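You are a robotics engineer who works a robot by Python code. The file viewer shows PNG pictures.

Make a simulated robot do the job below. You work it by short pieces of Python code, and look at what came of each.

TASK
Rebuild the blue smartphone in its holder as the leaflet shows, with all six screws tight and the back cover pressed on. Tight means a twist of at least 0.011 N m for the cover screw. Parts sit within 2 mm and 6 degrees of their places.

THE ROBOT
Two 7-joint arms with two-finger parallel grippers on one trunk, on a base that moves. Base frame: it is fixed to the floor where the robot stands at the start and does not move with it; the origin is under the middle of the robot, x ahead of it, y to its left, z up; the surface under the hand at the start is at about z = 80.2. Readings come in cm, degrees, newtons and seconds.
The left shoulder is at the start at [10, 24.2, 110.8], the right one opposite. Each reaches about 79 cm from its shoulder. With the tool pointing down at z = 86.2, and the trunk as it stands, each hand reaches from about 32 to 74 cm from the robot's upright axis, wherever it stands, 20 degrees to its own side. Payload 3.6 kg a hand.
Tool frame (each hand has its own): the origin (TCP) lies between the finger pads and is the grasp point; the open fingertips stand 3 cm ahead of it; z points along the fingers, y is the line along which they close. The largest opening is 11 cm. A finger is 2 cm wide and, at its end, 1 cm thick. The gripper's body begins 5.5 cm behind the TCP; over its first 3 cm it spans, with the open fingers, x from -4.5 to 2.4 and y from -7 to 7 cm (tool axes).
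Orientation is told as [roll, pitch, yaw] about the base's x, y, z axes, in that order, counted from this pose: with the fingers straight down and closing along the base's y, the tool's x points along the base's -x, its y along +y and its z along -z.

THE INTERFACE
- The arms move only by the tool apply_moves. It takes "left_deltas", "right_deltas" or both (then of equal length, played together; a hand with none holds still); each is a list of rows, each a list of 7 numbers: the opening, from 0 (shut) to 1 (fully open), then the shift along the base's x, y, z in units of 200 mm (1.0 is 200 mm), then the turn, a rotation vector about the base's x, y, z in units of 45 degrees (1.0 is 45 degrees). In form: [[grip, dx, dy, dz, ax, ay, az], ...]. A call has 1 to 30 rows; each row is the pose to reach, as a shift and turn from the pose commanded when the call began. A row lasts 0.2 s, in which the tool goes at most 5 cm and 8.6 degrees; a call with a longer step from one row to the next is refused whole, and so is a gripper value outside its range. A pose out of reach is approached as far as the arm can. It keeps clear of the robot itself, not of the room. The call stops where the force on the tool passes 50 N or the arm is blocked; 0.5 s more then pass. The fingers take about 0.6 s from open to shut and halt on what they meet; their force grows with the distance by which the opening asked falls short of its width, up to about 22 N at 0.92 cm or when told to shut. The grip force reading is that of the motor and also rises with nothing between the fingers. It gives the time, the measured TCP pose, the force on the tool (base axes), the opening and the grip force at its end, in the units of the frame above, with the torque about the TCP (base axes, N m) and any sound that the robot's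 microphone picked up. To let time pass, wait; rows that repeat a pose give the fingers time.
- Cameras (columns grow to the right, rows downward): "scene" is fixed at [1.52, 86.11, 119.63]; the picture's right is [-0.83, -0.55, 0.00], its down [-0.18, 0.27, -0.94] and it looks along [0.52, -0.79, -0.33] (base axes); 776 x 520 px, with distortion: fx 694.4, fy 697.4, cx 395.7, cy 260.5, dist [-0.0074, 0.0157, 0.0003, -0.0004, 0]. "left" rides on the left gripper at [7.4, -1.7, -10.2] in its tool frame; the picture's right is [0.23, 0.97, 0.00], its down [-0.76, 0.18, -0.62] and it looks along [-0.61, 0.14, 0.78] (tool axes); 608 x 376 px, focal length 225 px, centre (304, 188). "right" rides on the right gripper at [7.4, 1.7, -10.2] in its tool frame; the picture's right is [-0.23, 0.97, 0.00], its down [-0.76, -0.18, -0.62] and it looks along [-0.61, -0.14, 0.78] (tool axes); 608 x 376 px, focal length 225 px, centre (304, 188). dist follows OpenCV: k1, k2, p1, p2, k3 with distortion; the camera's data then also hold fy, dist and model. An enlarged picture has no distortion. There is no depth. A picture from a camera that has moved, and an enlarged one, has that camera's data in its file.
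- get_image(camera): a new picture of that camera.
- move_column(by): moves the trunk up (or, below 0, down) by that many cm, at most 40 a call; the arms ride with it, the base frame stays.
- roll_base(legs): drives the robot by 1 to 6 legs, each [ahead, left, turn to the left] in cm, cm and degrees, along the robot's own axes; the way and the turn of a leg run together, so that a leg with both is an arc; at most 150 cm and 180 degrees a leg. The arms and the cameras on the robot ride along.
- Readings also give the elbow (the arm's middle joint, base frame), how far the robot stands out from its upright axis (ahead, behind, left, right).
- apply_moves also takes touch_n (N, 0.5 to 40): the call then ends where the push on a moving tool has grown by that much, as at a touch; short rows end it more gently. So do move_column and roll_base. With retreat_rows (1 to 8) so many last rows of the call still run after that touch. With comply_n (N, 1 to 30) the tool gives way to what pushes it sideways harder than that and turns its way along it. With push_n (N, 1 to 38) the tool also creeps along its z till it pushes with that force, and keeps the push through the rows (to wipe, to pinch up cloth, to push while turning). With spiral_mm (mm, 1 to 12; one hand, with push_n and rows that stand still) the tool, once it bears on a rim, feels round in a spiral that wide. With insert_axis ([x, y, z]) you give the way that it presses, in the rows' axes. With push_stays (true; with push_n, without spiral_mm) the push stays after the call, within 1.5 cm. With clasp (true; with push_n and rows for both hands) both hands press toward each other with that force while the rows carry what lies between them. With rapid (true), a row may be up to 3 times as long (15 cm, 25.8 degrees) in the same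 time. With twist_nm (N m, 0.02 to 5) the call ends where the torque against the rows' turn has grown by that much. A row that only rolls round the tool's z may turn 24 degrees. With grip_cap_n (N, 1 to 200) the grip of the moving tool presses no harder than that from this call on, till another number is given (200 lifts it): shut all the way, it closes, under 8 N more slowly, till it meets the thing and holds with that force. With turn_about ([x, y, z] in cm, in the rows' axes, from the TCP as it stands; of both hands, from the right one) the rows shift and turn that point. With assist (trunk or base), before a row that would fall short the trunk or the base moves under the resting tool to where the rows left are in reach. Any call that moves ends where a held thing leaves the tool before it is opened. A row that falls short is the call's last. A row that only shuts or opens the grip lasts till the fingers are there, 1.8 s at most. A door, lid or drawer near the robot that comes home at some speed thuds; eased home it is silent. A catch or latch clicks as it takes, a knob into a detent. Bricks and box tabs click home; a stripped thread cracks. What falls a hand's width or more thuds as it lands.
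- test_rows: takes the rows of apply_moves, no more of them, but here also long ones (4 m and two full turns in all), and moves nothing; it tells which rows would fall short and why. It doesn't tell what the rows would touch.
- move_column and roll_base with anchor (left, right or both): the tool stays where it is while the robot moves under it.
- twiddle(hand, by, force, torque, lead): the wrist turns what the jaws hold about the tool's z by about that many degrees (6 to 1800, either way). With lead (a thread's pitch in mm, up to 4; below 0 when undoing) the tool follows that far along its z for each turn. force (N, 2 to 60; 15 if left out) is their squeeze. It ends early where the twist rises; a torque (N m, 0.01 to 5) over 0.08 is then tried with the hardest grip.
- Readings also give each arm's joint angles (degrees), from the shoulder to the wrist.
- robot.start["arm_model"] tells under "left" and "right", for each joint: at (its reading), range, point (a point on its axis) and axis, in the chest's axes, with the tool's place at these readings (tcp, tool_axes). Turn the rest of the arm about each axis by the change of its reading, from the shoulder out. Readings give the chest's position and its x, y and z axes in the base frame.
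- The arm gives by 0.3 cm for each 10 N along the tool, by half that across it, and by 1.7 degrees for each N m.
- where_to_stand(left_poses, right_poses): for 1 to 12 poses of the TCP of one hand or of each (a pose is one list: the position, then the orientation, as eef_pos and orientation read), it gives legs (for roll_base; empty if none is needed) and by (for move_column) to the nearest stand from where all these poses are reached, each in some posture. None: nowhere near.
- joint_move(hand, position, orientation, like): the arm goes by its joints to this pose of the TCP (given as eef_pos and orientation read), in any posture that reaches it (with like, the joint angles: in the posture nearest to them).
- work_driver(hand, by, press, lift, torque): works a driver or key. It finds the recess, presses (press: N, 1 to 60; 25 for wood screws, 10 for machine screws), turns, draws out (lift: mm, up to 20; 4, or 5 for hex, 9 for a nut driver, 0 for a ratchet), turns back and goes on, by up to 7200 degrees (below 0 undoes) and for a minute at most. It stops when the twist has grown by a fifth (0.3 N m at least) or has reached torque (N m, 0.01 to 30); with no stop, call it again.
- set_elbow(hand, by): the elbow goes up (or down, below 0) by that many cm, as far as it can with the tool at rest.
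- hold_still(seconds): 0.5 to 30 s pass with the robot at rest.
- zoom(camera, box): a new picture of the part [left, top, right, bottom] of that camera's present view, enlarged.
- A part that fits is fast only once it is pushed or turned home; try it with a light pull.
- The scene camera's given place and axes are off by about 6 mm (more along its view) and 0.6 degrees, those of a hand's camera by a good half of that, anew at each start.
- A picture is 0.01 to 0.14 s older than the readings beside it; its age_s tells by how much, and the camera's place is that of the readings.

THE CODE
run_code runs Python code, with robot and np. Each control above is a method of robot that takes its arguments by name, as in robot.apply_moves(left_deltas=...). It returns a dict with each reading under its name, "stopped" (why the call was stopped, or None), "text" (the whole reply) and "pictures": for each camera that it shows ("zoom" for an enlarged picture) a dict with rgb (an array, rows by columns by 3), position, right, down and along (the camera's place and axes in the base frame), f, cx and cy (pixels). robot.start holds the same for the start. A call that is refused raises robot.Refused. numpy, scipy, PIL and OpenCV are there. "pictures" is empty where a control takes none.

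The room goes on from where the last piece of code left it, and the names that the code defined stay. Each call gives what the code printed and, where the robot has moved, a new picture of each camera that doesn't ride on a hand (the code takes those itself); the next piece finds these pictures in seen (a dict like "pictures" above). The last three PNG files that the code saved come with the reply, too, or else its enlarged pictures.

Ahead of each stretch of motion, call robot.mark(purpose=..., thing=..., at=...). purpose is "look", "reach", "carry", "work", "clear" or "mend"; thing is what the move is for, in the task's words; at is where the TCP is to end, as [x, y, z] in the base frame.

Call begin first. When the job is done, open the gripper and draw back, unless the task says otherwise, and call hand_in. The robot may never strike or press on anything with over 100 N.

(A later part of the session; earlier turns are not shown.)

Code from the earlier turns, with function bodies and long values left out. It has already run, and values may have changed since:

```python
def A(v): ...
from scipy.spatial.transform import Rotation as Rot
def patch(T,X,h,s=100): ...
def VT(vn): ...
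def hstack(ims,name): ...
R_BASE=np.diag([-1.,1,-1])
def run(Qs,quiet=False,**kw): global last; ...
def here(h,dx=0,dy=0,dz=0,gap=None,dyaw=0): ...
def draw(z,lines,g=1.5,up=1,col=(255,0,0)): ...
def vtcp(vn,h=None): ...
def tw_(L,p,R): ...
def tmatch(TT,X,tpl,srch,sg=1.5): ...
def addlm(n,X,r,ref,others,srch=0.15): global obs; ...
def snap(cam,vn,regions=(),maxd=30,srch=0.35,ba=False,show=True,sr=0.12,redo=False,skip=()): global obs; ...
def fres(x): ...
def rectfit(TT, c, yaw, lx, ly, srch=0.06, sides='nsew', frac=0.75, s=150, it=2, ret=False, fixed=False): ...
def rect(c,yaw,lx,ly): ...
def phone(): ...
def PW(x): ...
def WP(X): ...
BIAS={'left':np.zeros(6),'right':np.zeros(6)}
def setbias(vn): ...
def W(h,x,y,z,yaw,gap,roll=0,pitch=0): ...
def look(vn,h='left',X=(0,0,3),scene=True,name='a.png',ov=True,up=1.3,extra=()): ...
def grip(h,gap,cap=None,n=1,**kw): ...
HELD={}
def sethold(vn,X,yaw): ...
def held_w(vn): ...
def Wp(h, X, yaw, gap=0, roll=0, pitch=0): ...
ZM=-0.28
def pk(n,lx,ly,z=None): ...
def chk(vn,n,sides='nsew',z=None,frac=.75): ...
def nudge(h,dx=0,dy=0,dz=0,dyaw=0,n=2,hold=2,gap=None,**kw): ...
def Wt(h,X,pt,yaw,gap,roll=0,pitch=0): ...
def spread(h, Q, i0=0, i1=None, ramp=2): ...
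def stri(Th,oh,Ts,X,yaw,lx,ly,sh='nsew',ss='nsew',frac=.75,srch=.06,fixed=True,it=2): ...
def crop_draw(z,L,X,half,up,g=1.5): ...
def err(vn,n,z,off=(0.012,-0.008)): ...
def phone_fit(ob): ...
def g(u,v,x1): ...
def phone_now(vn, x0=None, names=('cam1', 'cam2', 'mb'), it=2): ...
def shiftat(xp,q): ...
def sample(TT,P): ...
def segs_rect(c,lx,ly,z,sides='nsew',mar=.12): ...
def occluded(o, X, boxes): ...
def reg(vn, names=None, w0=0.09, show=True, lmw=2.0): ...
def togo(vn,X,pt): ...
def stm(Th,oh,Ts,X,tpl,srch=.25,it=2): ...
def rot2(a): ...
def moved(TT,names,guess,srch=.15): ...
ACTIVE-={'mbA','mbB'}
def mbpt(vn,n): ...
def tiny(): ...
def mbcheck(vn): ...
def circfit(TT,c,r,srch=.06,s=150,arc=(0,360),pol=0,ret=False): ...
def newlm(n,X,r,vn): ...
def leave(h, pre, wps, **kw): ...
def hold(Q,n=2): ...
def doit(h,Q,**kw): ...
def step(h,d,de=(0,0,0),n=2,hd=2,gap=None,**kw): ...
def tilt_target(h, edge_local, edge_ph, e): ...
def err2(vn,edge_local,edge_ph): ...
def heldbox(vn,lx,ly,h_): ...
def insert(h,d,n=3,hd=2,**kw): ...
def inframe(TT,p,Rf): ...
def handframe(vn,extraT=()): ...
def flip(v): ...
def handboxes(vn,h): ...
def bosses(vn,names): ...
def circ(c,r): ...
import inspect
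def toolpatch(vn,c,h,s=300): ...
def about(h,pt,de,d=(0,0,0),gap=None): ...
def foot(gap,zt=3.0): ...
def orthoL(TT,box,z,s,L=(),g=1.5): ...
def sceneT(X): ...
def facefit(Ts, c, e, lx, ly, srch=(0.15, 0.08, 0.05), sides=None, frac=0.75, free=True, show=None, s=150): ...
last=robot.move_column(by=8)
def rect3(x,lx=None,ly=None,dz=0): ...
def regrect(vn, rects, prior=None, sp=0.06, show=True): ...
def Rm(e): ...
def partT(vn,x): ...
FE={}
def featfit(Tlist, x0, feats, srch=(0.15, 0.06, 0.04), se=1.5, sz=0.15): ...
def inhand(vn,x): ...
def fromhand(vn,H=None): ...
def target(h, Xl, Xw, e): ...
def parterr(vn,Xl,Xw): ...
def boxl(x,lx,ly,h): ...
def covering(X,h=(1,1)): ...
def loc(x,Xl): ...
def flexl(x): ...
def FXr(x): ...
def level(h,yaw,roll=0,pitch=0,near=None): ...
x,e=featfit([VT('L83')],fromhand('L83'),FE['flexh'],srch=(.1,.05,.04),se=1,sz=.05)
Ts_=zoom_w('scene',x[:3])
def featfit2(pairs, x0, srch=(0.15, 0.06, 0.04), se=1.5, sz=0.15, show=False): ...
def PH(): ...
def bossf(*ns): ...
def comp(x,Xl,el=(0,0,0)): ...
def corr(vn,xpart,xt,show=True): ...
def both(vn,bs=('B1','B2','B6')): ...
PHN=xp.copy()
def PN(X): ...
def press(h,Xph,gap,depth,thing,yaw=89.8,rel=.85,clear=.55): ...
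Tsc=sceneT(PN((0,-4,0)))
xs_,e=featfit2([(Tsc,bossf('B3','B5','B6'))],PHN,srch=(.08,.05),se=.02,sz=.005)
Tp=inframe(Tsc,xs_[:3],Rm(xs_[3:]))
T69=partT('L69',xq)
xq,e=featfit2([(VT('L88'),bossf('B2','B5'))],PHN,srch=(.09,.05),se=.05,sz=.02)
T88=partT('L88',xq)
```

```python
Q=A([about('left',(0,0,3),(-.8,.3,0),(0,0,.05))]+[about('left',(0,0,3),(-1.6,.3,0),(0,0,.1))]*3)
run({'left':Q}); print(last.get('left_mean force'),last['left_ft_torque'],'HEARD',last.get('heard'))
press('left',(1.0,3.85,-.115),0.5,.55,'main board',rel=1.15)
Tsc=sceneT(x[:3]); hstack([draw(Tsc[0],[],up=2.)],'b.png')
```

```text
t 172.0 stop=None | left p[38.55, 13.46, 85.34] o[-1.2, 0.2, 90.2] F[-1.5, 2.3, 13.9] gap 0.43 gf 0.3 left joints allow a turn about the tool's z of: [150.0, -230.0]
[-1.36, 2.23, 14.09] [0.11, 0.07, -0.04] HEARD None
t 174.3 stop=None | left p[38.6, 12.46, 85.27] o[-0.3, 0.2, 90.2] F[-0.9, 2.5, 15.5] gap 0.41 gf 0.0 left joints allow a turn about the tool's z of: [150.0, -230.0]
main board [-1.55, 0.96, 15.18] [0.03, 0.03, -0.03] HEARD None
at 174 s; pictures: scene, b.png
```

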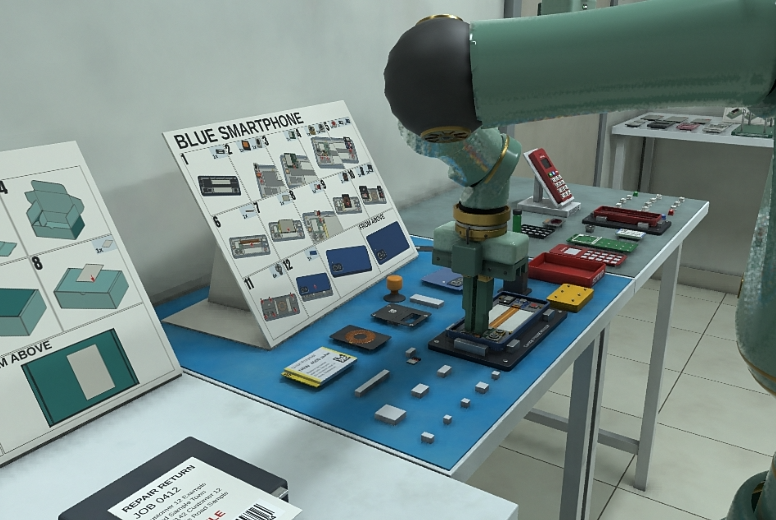

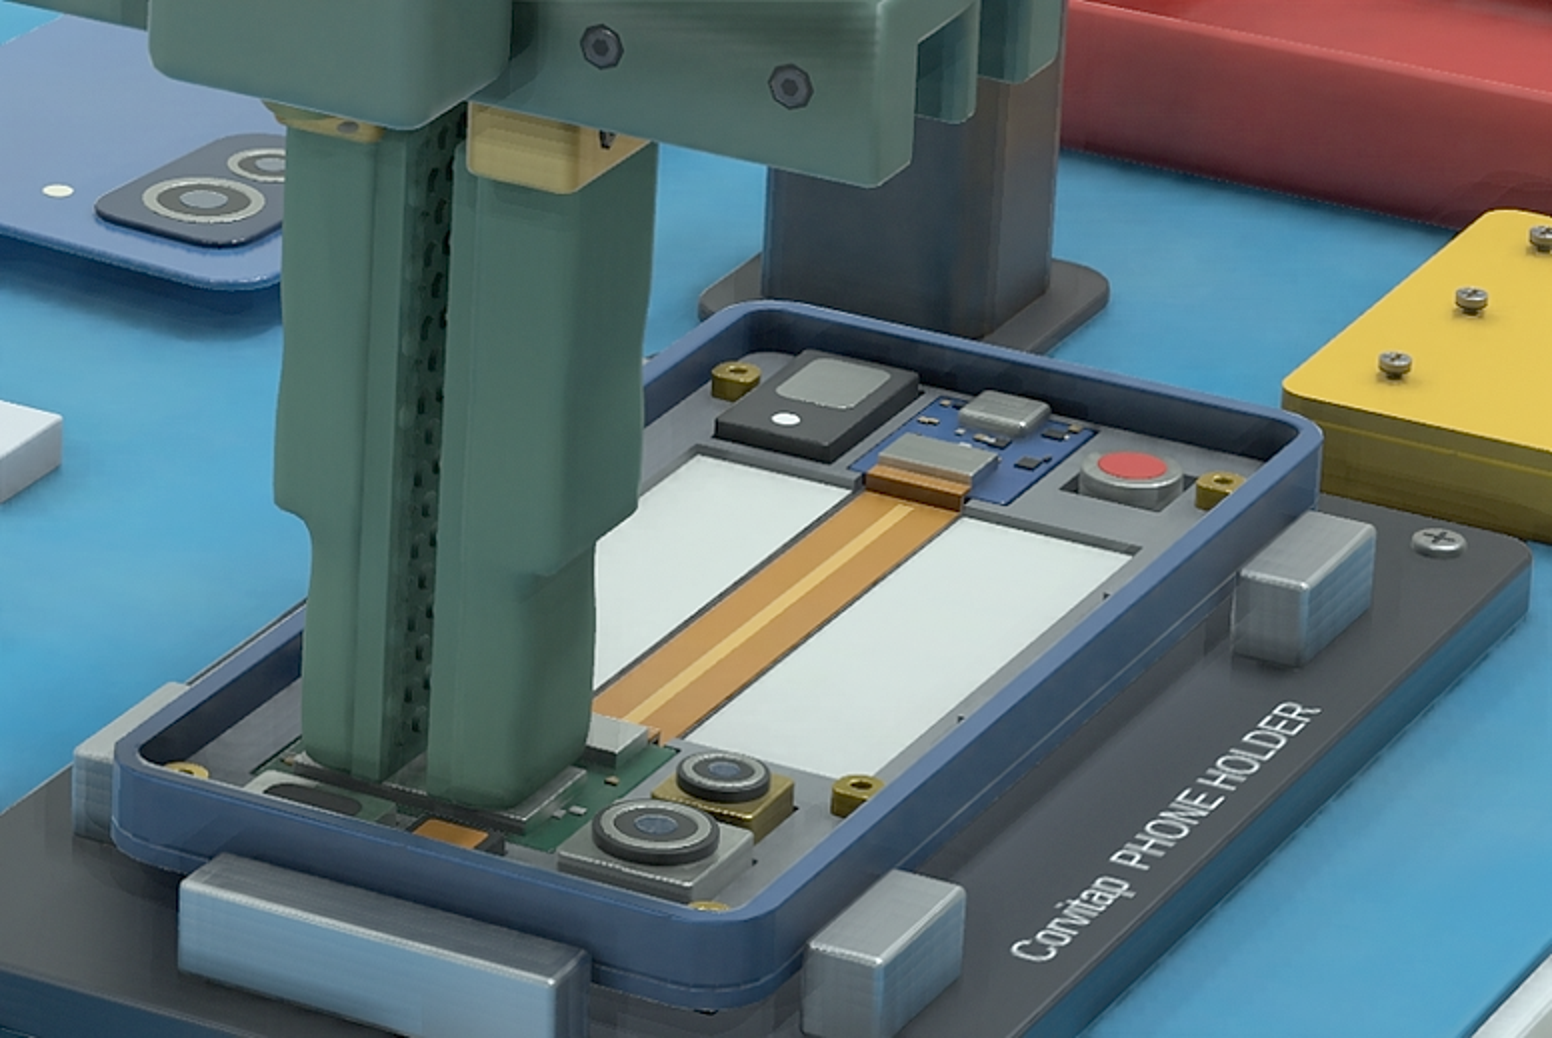

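```python
Xb=A([50.5,29.2,81.39]); print(covering(Xb,(2.9,4)))
Tsb=sceneT(Xb+[0,1.5,0])+sceneT(Xb+[0,-1.5,0])
bx=(46.8,54.2,24.8,34)
hstack([orthoL(VT('L0'),bx,81.39,100),orthoL(Tsb,bx,81.39,100)],'a.png')
BT=facefit([VT('L0'),VT('L1'),Tsb],Xb+[0,-.05,0],A([0,0,0.]),5.5,7.1,srch=(.3,.12,.06),show='b.png')
```

```text
[('L0', [27.0, 21.0, 124.0]), ('L1', [22.0, 21.0, 124.0])]
fit [ 5.0537e+01  2.9205e+01  8.1372e+01 -9.8000e-02  6.0000e-02 -1.8200e-01
  5.6120e+00  7.0890e+00] rms 0.36
at 174 s; pictures: a.png, b.png
```

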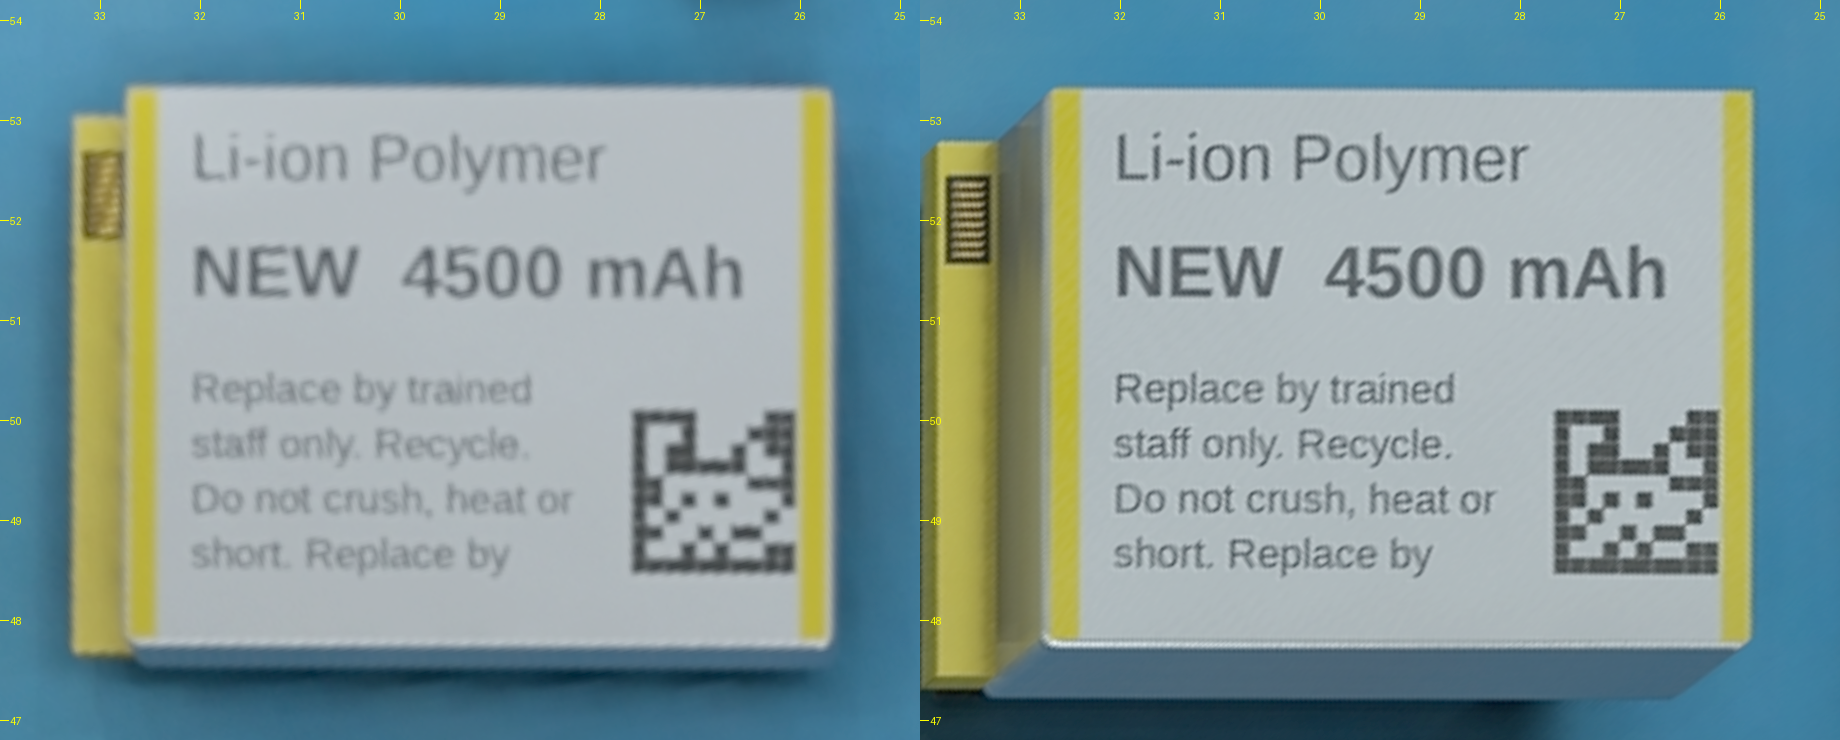

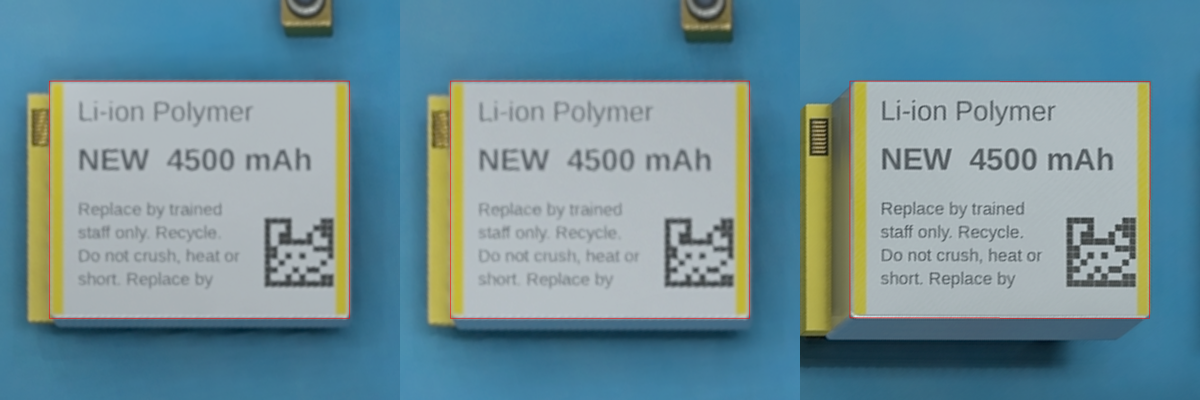

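```python
BT=np.r_[BT[:3],0,0,BT[5]]; ptB=A([0,0,2.88]); BIAS['left']=A([0.06,-0.06,-0.03,0.1,0,0.1])
pre=Wt('left',BT[:3],ptB+[0,0,1.2],BT[5],8.2)
mid=pre.copy(); mid[:3]+=[-1,-1.5,2.4]
up=here('left',1,1.5,3.0,gap=2.5)
Q=leave('left',[(0,0,.6),(0,0,1.3)],[up,mid,pre]); Q=spread('left',Q,2,len(Q)-2)
if np.abs(np.diff(Q[:,5])).max()>8.4:
    Q=leave('left',[(0,0,.6),(0,0,1.3)],[up,mid,pre],nmin=15); Q=spread('left',Q,2,len(Q)-2)
Q=hold(Q,2); print(len(Q),np.round(Q[:,[0,1,2,5,6]],1)[::2])
robot.mark(purpose='reach',thing='battery',at=(pre[:3]-[0,0,1.2]).tolist())
doit('left',Q,grip_cap_n=200)
snap('left','L90',[((47,54,24.8,34),81.3)])
look('L90',X=(0,0,4),extra=[rect3(np.r_[BT,5.6,7.1])])
hstack([orthoL(VT('L90'),bx,81.38,120)],'b.png')
```

```text
20 [[38.6 12.4 85.3 90.1  0.5]
 [39.1 13.2 86.8 86.6  1.5]
 [40.9 15.7 87.7 72.8  3.2]
 [42.5 17.9 87.7 58.9  4.1]
 [44.1 20.  87.7 45.   5. ]
 [45.6 22.2 87.8 31.1  5.9]
 [47.2 24.4 87.8 17.3  6.8]
 [48.8 26.6 87.7  3.4  7.7]
 [50.3 28.7 86.1 -0.1  8.2]
 [50.6 29.1 85.4 -0.1  8.2]]
t 178.4 stop=None | left p[50.62, 29.31, 85.35] o[0.2, 0.0, 0.0] F[0.4, -0.1, -0.2] gap 8.13 gf 0.0 left joints allow a turn about the tool's z of: [0.0, -360.0]
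L90 {'P1': 0.03, 'P2': 0.03, 'P3': 0.0, 'batH': 0.02, 'batN': 0.01, 'batQ': 0.04, 'coil': 0.04} tcp [50.562 29.15  85.362] [-0.1   0.07 -0.16] minus cmd [-0.034  0.005 -0.06 ]
at 178 s; pictures: scene, a.png, b.png
```

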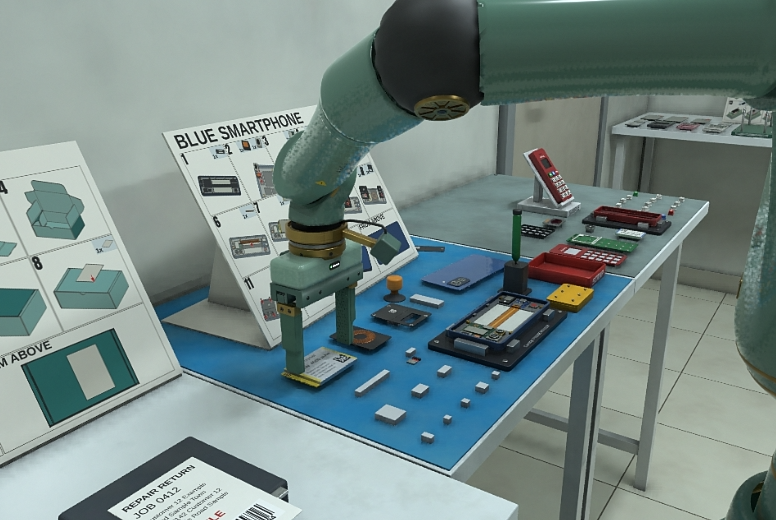

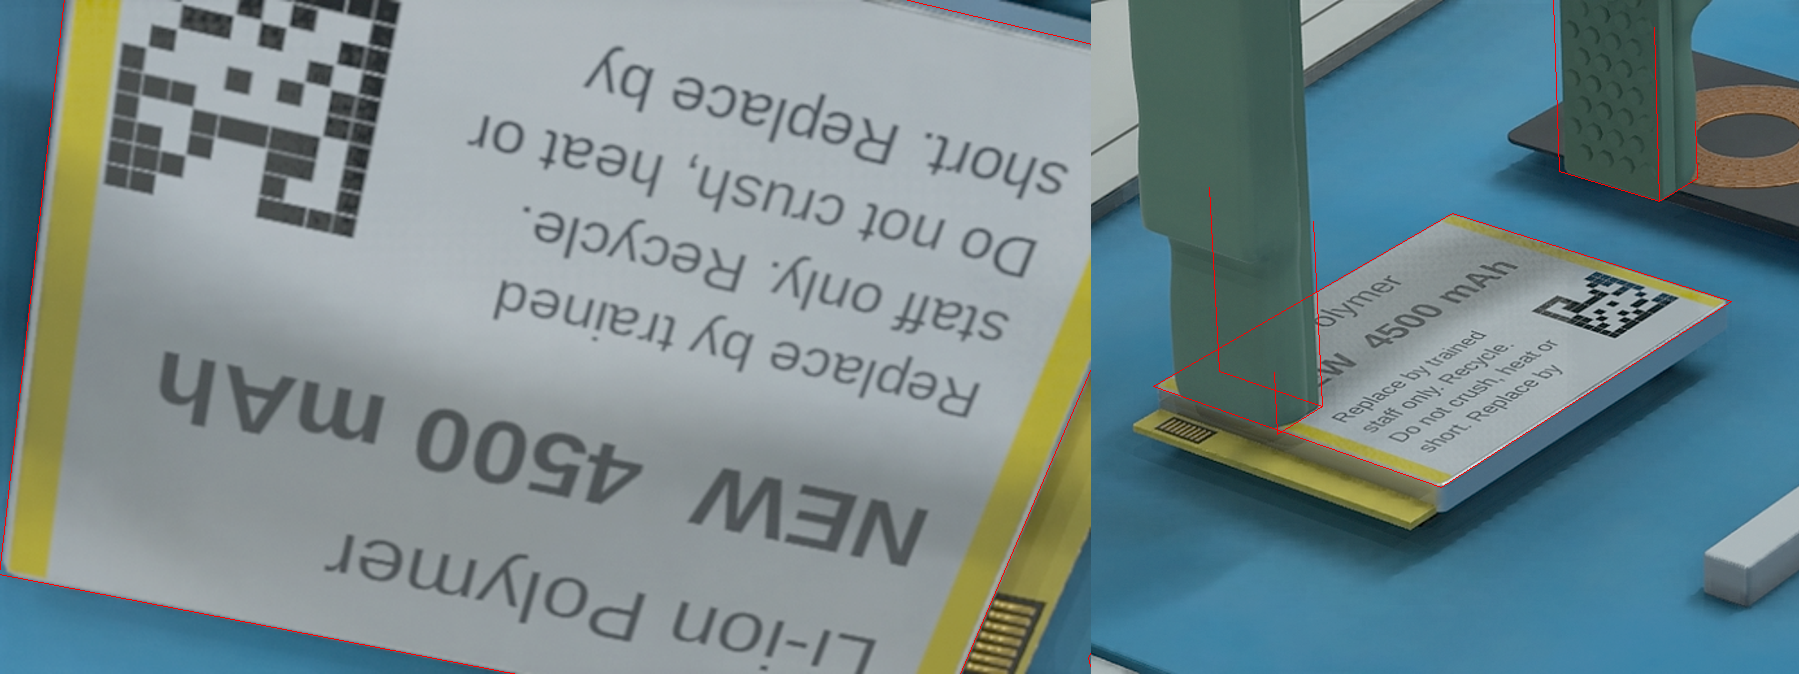

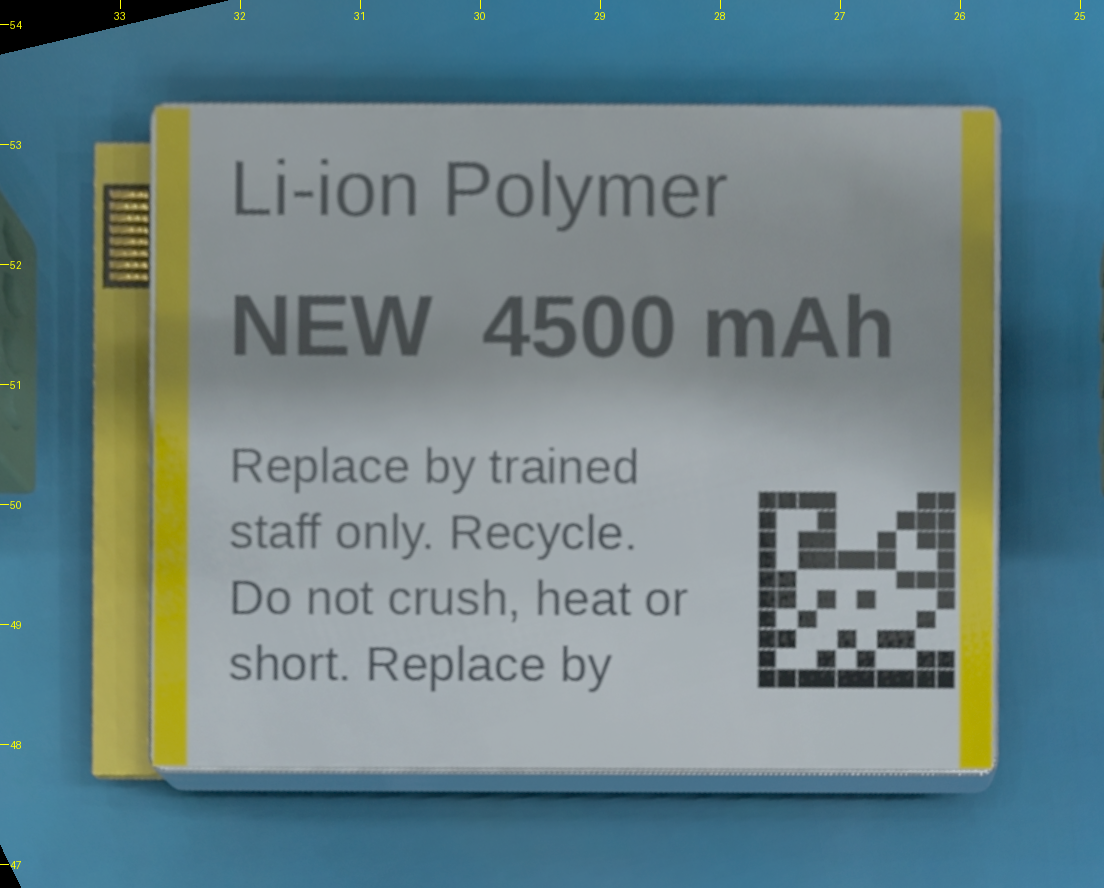

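```python
T_=partT('L90',BT)
a,_=rectfit(T_,(0,3.36,0),0,5.48,.27,srch=.06,sides='e',frac=.9); b,_=rectfit(T_,(0,-3.36,0),0,5.48,.27,srch=.06,sides='w',frac=.9); print(a,b)
def prof(T,P0,dirv,half,w=.2,n=5,step=.004):
    t=np.arange(-half,half+1e-9,step); d=A(dirv,dtype=float) if False else np.array(dirv,float); q=A([-d[1],d[0],0])
    G=A(P0)+t[None,:,None]*d+np.linspace(-w,w,n)[:,None,None]*q; V,ok=sample(T,G); return t,V.mean(0)
def edge(T,P0,dirv,half=.08,w=.2,ch=None,pol=0):
    t,V=prof(T,P0,dirv,half,w); V=np.sqrt(V+5); V=V if ch is None else (V@A(ch))[:,None]; g=np.gradient(V,axis=0); g=np.linalg.norm(g,axis=1) if pol==0 else pol*g.mean(1)
    j=g.argmax(); lo,hi=max(j-6,0),min(j+7,len(t)); ww=np.maximum(g[lo:hi]-.7*g[j],0); return float((ww*t[lo:hi]).sum()/ww.sum())
for yy in (3.36,-3.36): print([round(s*2.74+edge(T_,(s*2.74,yy,0),(1,0,0),w=.05,ch=(.5,.5,-1)),3) for s in (1,-1)])
for yy in (2.5,-2.5): print('far',round(2.8+edge(T_,(2.8,yy,0),(1,0,0)),3),'near bottom',round(-2.8+edge(T_,(-2.8,yy,-.44),(1,0,0)),3))
print('ends',[round(s*3.55+edge(T_,(2,s*3.55,0),(0,1,0),half=.04),3) for s in (1,-1)],'tab',4.15+edge(T_,(-1,4.15,-.33),(0,1,0)))
tiny()
```

```text
[ 2.84218691e-05  3.36985741e+00 -1.68142915e-01  5.48000000e+00
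  2.70000000e-01] [-1.24606953e-05 -3.35030692e+00  7.15404730e-02  5.48000000e+00
  2.70000000e-01]
[2.757, -2.718]
[2.759, -2.72]
far 2.803 near bottom -2.79
far 2.797 near bottom -2.792
ends [3.55, -3.54] tab 4.156238501683337
at 178 s; pictures: n.png
```

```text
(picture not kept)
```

```python
BT[:3]=loc(BT,(.012,.007,0))
src=inspect.getsource(featfit2).replace("                  if f[0]=='c':","""                  if f[0]=='t':
                    c_,q=tmatch(TT,A([f[1][0],f[1][1],zf]),f[2],max(w,.05))
                    if q>.7: d=x[:3]+R@c_-o; ob+=[(o,d,0,f[1][0],zf,wt),(o,d,1,f[1][1],zf,wt)]
                  elif f[0]=='c':""")
exec(src)
def tplf(T,pts,r=.4): return [('t',A(p,dtype=float) if False else np.array(p,float),patch(T,np.array(p,float),r,100)) for p in pts]
FE['bat']=tplf(partT('L90',BT),[(.95,2.45,0),(.95,-2.2,0),(-1.3,-2.3,0),(-1.65,2.45,0),(2.1,2.4,0),(-1.3,0,0),(2.1,-1,0)])
d=togo('L90',BT[:3],ptB)
step('left',d+[0,0,.02],de=(0.1,-.05,0),n=3,hd=3,gap=7.6)
snap('left','L91',[((47,54,24.8,34),81.3)])
x,e=featfit2([(VT('L91'),FE['bat'])],BT,srch=(.1,.05),se=.3,sz=.1); print(np.round(x-BT,3),e)
togo('L91',x[:3],ptB); print(np.round(Rot.from_matrix(R_BASE@inhand('L91',x)[1]).as_euler('xyz',degrees=True),2))
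look('L91',X=(0,3,3),extra=[rect3(np.r_[BT,5.6,7.1])])
```

```text
in tool [0.008 0.069 3.99 ] to go [-0.01   0.067 -1.11 ]
t 179.7 stop=None | left p[50.68, 29.4, 84.39] o[0.2, 0.1, 0.0] F[0.7, -0.2, -0.1] gap 7.58 gf 0.0 left joints allow a turn about the tool's z of: [0.0, -360.0]
L91 {'P1': 0.06, 'P3': 0.01, 'batH': 0.02, 'batN': 0.01, 'batQ': 0.04, 'coil': 0.03} tcp [50.61  29.276 84.398] [-0.06  0.11 -0.16] minus cmd [0.023 0.063 0.067]
[-0.002 -0.     0.005 -0.017 -0.027 -0.015] 0.0003
in tool [ 0.058 -0.061  3.021] to go [-0.058 -0.061 -0.141]
[ 0.04 -0.13 -0.04]
at 180 s; pictures: scene, a.png
```

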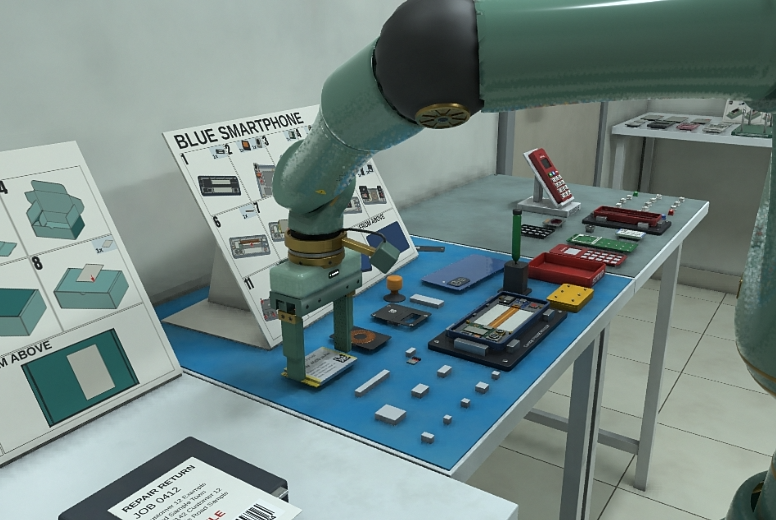

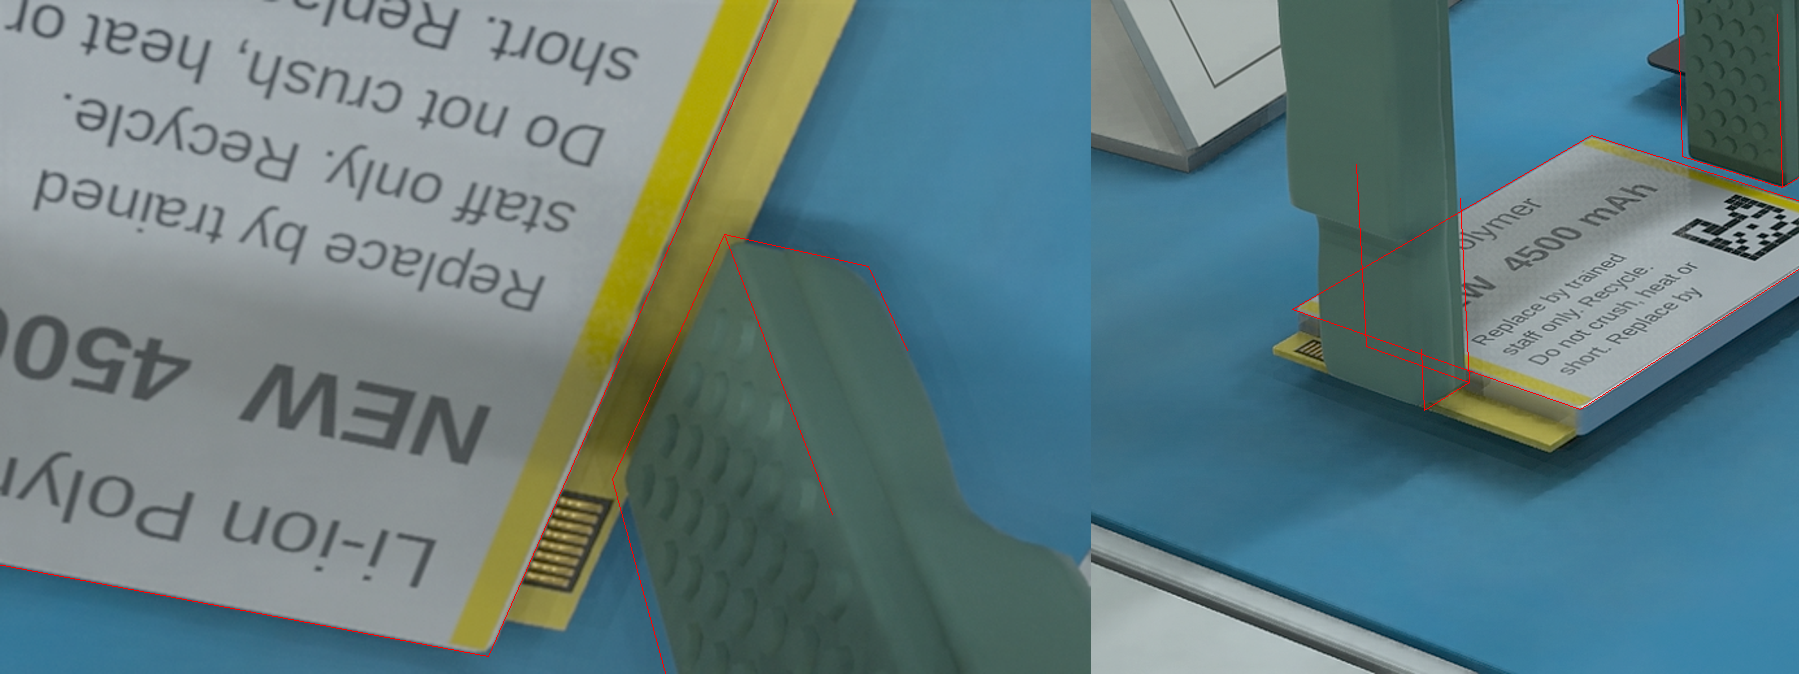

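```python
step('left',(-0.03,-0.04,-0.14),n=1,hd=2)
grip('left',0,cap=9)
for n in ('batN','batQ','batH'): ACTIVE.discard(n)
snap('left','L92',[((47,54,24.8,34),81.3)])
x,e=featfit2([(VT('L92'),FE['bat'])],BT,srch=(.12,.05),se=.5,sz=.1); print(np.round(x-BT,3),e)
pt,Rh=inhand('L92',x); print(np.round(pt,3),np.round(Rot.from_matrix(R_BASE@Rh).as_euler('xyz',degrees=True),2))
look('L92',X=(0,3,3),extra=[rect3(np.r_[x,5.6,7.1])])
```

```text
t 180.4 stop=None | left p[50.52, 29.18, 84.24] o[0.2, 0.1, 0.0] F[1.2, -0.4, -0.4] gap 7.58 gf 0.1 left joints allow a turn about the tool's z of: [0.0, -360.0]
t 181.4 stop=None | left p[50.55, 29.14, 84.08] o[0.1, 0.2, 0.1] F[0.2, -0.3, -0.5] gap 7.06 gf 8.3 left joints allow a turn about the tool's z of: [0.0, -360.0]
L92 {'P1': 0.02, 'P3': 0.01, 'coil': 0.04} tcp [50.553 29.165 84.23 ] [-0.03  0.12 -0.08] minus cmd [-0.005 -0.008  0.039]
[-0.032 -0.068  0.012 -0.009 -0.063 -0.019] 0.0003
[ 0.03  -0.019  2.847] [ 0.02 -0.18 -0.12]
at 181 s; pictures: scene, a.png
```

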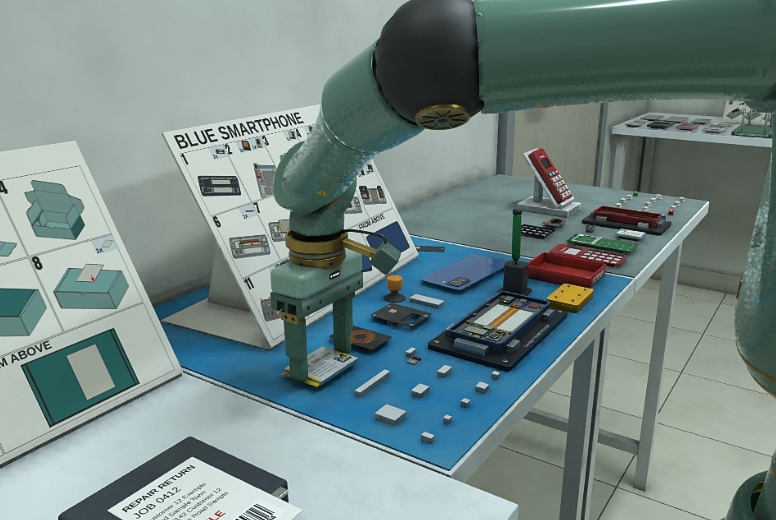

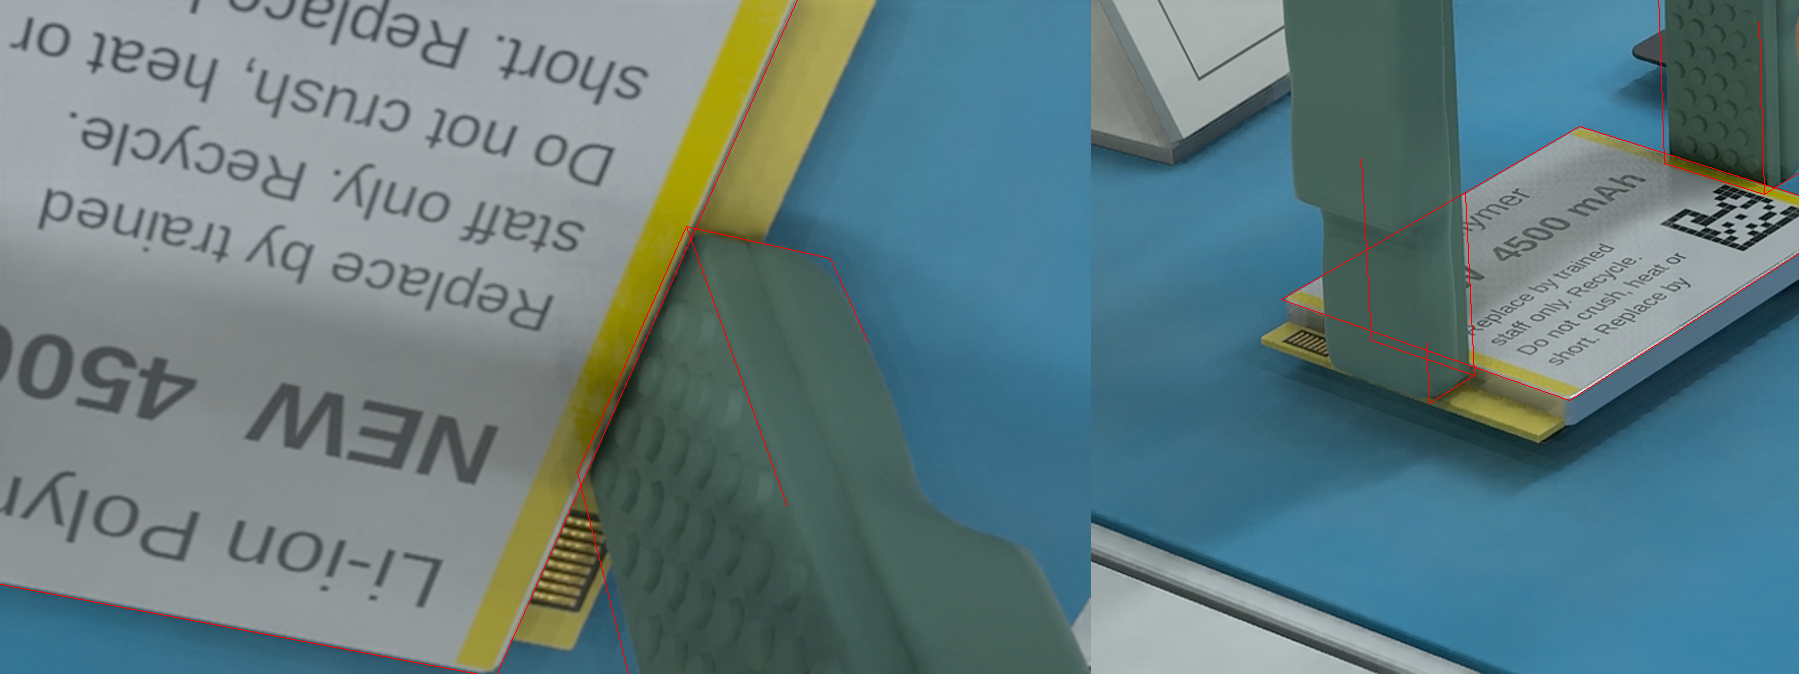

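```python
HELD['left']=dict(pt=pt,R=Rh,dyaw=0,box=(A([-2.85,-3.6,-.05]),A([2.85,4.2,.45])))
eP=level('left',PHN[5],0,-1.8); print(eP)
BIAS['left']=A([0.12,-0.05,-0.05,0.15,0,0.1])
hov=target('left',(0,0,0),PN((0.03,-2.695,.11+.8)),eP)
up=here('left',-.8,-1.5,4.0); m2=hov.copy(); m2[:3]+=[0.5,1.0,1.8]; up[2]=m2[2]
Q=leave('left',[(0,0,.2),(0,0,.8)],[up,m2,hov],v=2.8); Q=spread('left',Q,2,len(Q)-2); Q=hold(Q,3)
print(np.round(Q[:,:6],1)[::2])
robot.mark(purpose='carry',thing='battery',at=(hov[:3]-[0,0,.8]).tolist())
doit('left',Q)
PHR=[((33.2,41.8,-1.5,15.5),82.3)]
snap('left','L93',PHR,skip=('mbA','mbB'))
x,e=featfit2([(VT('L93'),FE['bat'])],fromhand('L93'),srch=(.12,.05),se=1,sz=.1); print(np.round(x-fromhand('L93'),3),e)
hstack([orthoL(VT('L93'),(33.2,41.8,-1.5,15.5),82.3,100)],'c.png')
Tsc=sceneT(PN((0,-2.5,0))); hstack([draw(Tsc[0],boxl(x,5.6,7.1,.44),up=2.)],'b.png')
```

```text
[-0.02058349 -1.61590477 -0.07603867]
[[50.6 29.2 84.4  0.2 -0.  -0.1]
 [50.3 28.7 85.9  0.2 -0.1 -0.1]
 [48.4 25.3 87.9  0.2 -0.4 -0.1]
 [45.8 20.7 87.9  0.2 -0.8 -0. ]
 [43.3 16.1 87.9  0.2 -1.1 -0. ]
 [40.7 11.5 87.9  0.1 -1.4  0. ]
 [38.3  7.3 87.7  0.1 -1.6  0. ]
 [37.6  5.9 86.1  0.1 -1.6  0. ]
 [37.6  5.9 86.1  0.1 -1.6  0. ]]
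t 185.1 stop=None | left p[37.62, 6.01, 86.14] o[0.0, -1.2, 0.1] F[0.2, -0.2, -0.8] gap 7.06 gf 8.8 left joints allow a turn about the tool's z of: [60.0, -320.0]
L93 {'HS3': 0.02, 'S1': 0.02, 'S2': 0.03, 'S3': 0.02} tcp [37.574  5.953 86.217] [-0.14 -1.32 -0.05] minus cmd [-0.041  0.013  0.104]
[-0.001  0.    -0.     0.046 -0.03  -0.003] 0.0005
at 185 s; pictures: scene, c.png, b.png
```

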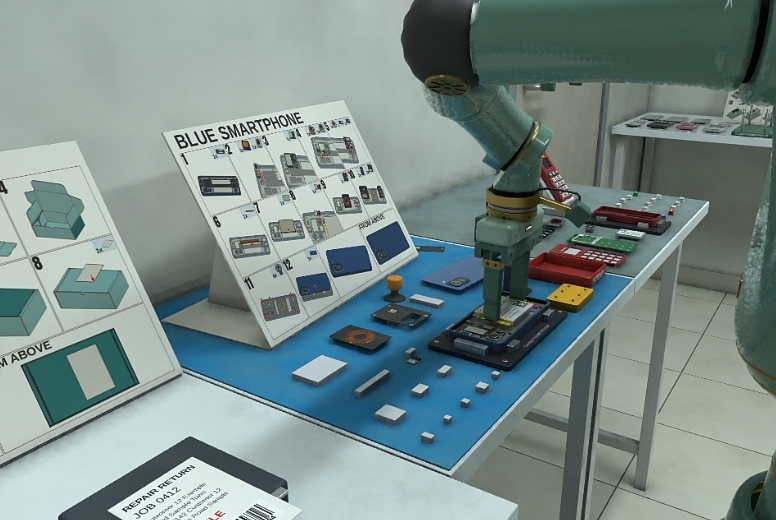

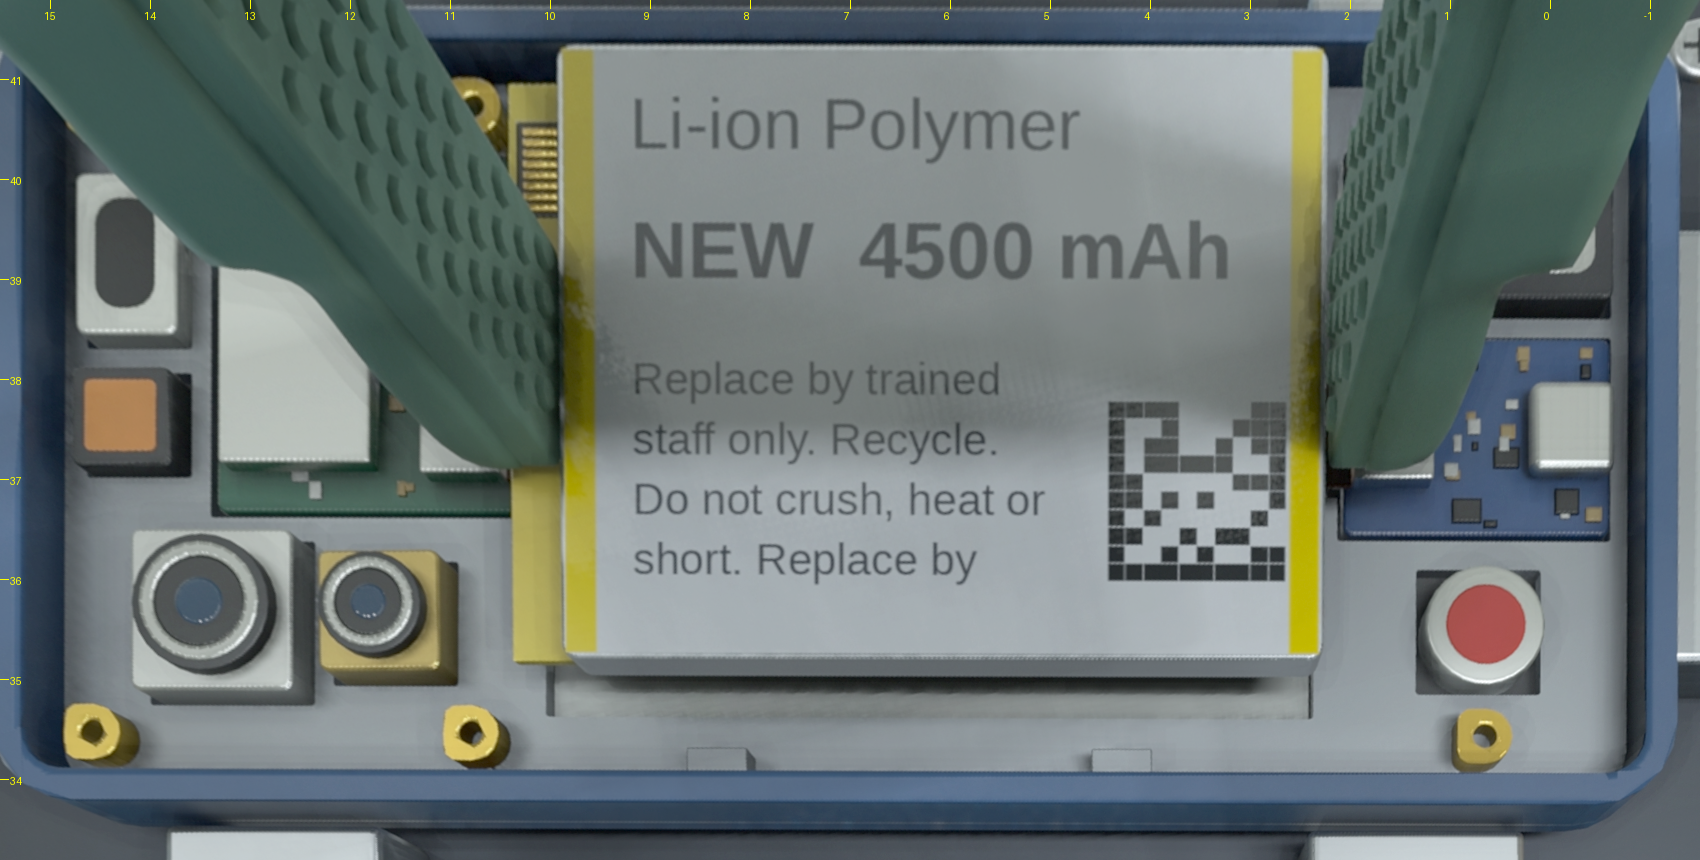

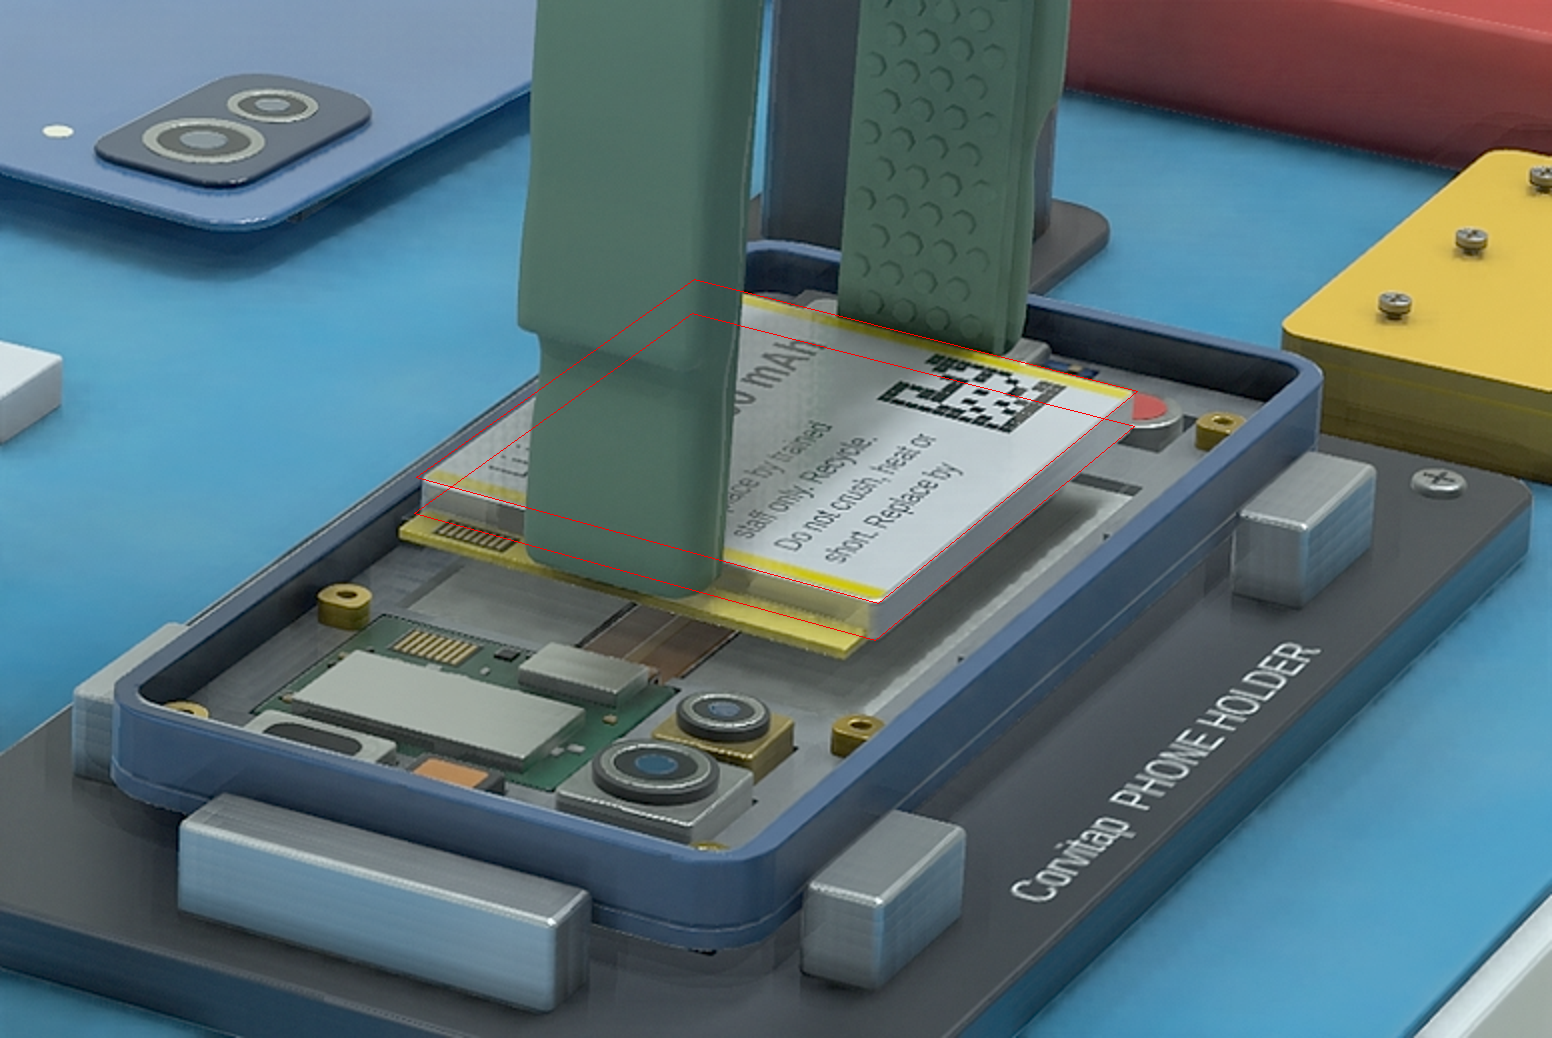

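```python
def phfit(vn,feats,sz=.05):
    xp,e=featfit2([(VT(vn),feats)],PHN,srch=(.08,.05),se=.05,sz=sz); print('phone',np.round(xp-PHN,3),e); return xp
xp=phfit('L93',bossf('B4','B5','B6')); T_=partT('L93',xp)
print('bay -x',[round(-2.82+edge(T_,(-2.82,yy,ZM),(1,0,0),half=.06),3) for yy in (1,-2,-5.5)],'+y',1.48+edge(T_,(-2.68,1.48,ZM),(0,1,0),w=.06,pol=1),'-y',-6.27+edge(T_,(-2.65,-6.27,ZM),(0,1,0),w=.08,pol=-1))
TB=(0.0,-2.695,.11)
d,de=corr('L93',x,comp(xp,(0.04,-2.695,.11+.25),(0,-1.8,0)))
step('left',d,de,n=3,hd=3)
snap('left','L94',PHR,skip=('mbA','mbB')); xp=phfit('L94',bossf('B4','B5','B6'))
x,e=featfit2([(VT('L94'),FE['bat'])],fromhand('L94'),srch=(.06,),se=1,sz=.1)
d,de=corr('L94',x,comp(xp,(0.0,-2.695,.11),(0,-1.8,0)))
hstack([orthoL(partT('L94',xp),(-3.8,-1,-7.5,2.8),ZM,180)],'c.png')
```

```text
phone [-0.004 -0.045  0.021  0.009  0.001  0.02 ] 0.0012
bay -x [-2.778, -2.843, -2.842] +y 1.472303574770728 -y -6.270896675314185
part to go [-0.057 -0.002 -0.584] [ 0.09 -0.27 -0.  ] tool [-0.07  -0.006 -0.584] [ 0.09 -0.27 -0.  ]
t 186.4 stop=None | left p[37.53, 5.95, 85.48] o[0.3, -1.7, 0.1] F[-0.1, -0.1, -0.9] gap 7.06 gf 8.1 left joints allow a turn about the tool's z of: [60.0, -310.0]
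L94 {'HS3': 0.07, 'S1': 0.05, 'S2': 0.03} tcp [37.512  5.993 85.6  ] [ 0.14 -1.59 -0.1 ] minus cmd [-0.033  0.059  0.071]
phone [ 0.01  -0.043  0.028  0.007  0.001 -0.024] 0.0005
part to go [-0.038 -0.055 -0.207] [-0.2   0.05 -0.  ] tool [-0.036 -0.045 -0.207] [-0.2   0.05 -0.  ]
at 186 s; pictures: scene, c.png
```

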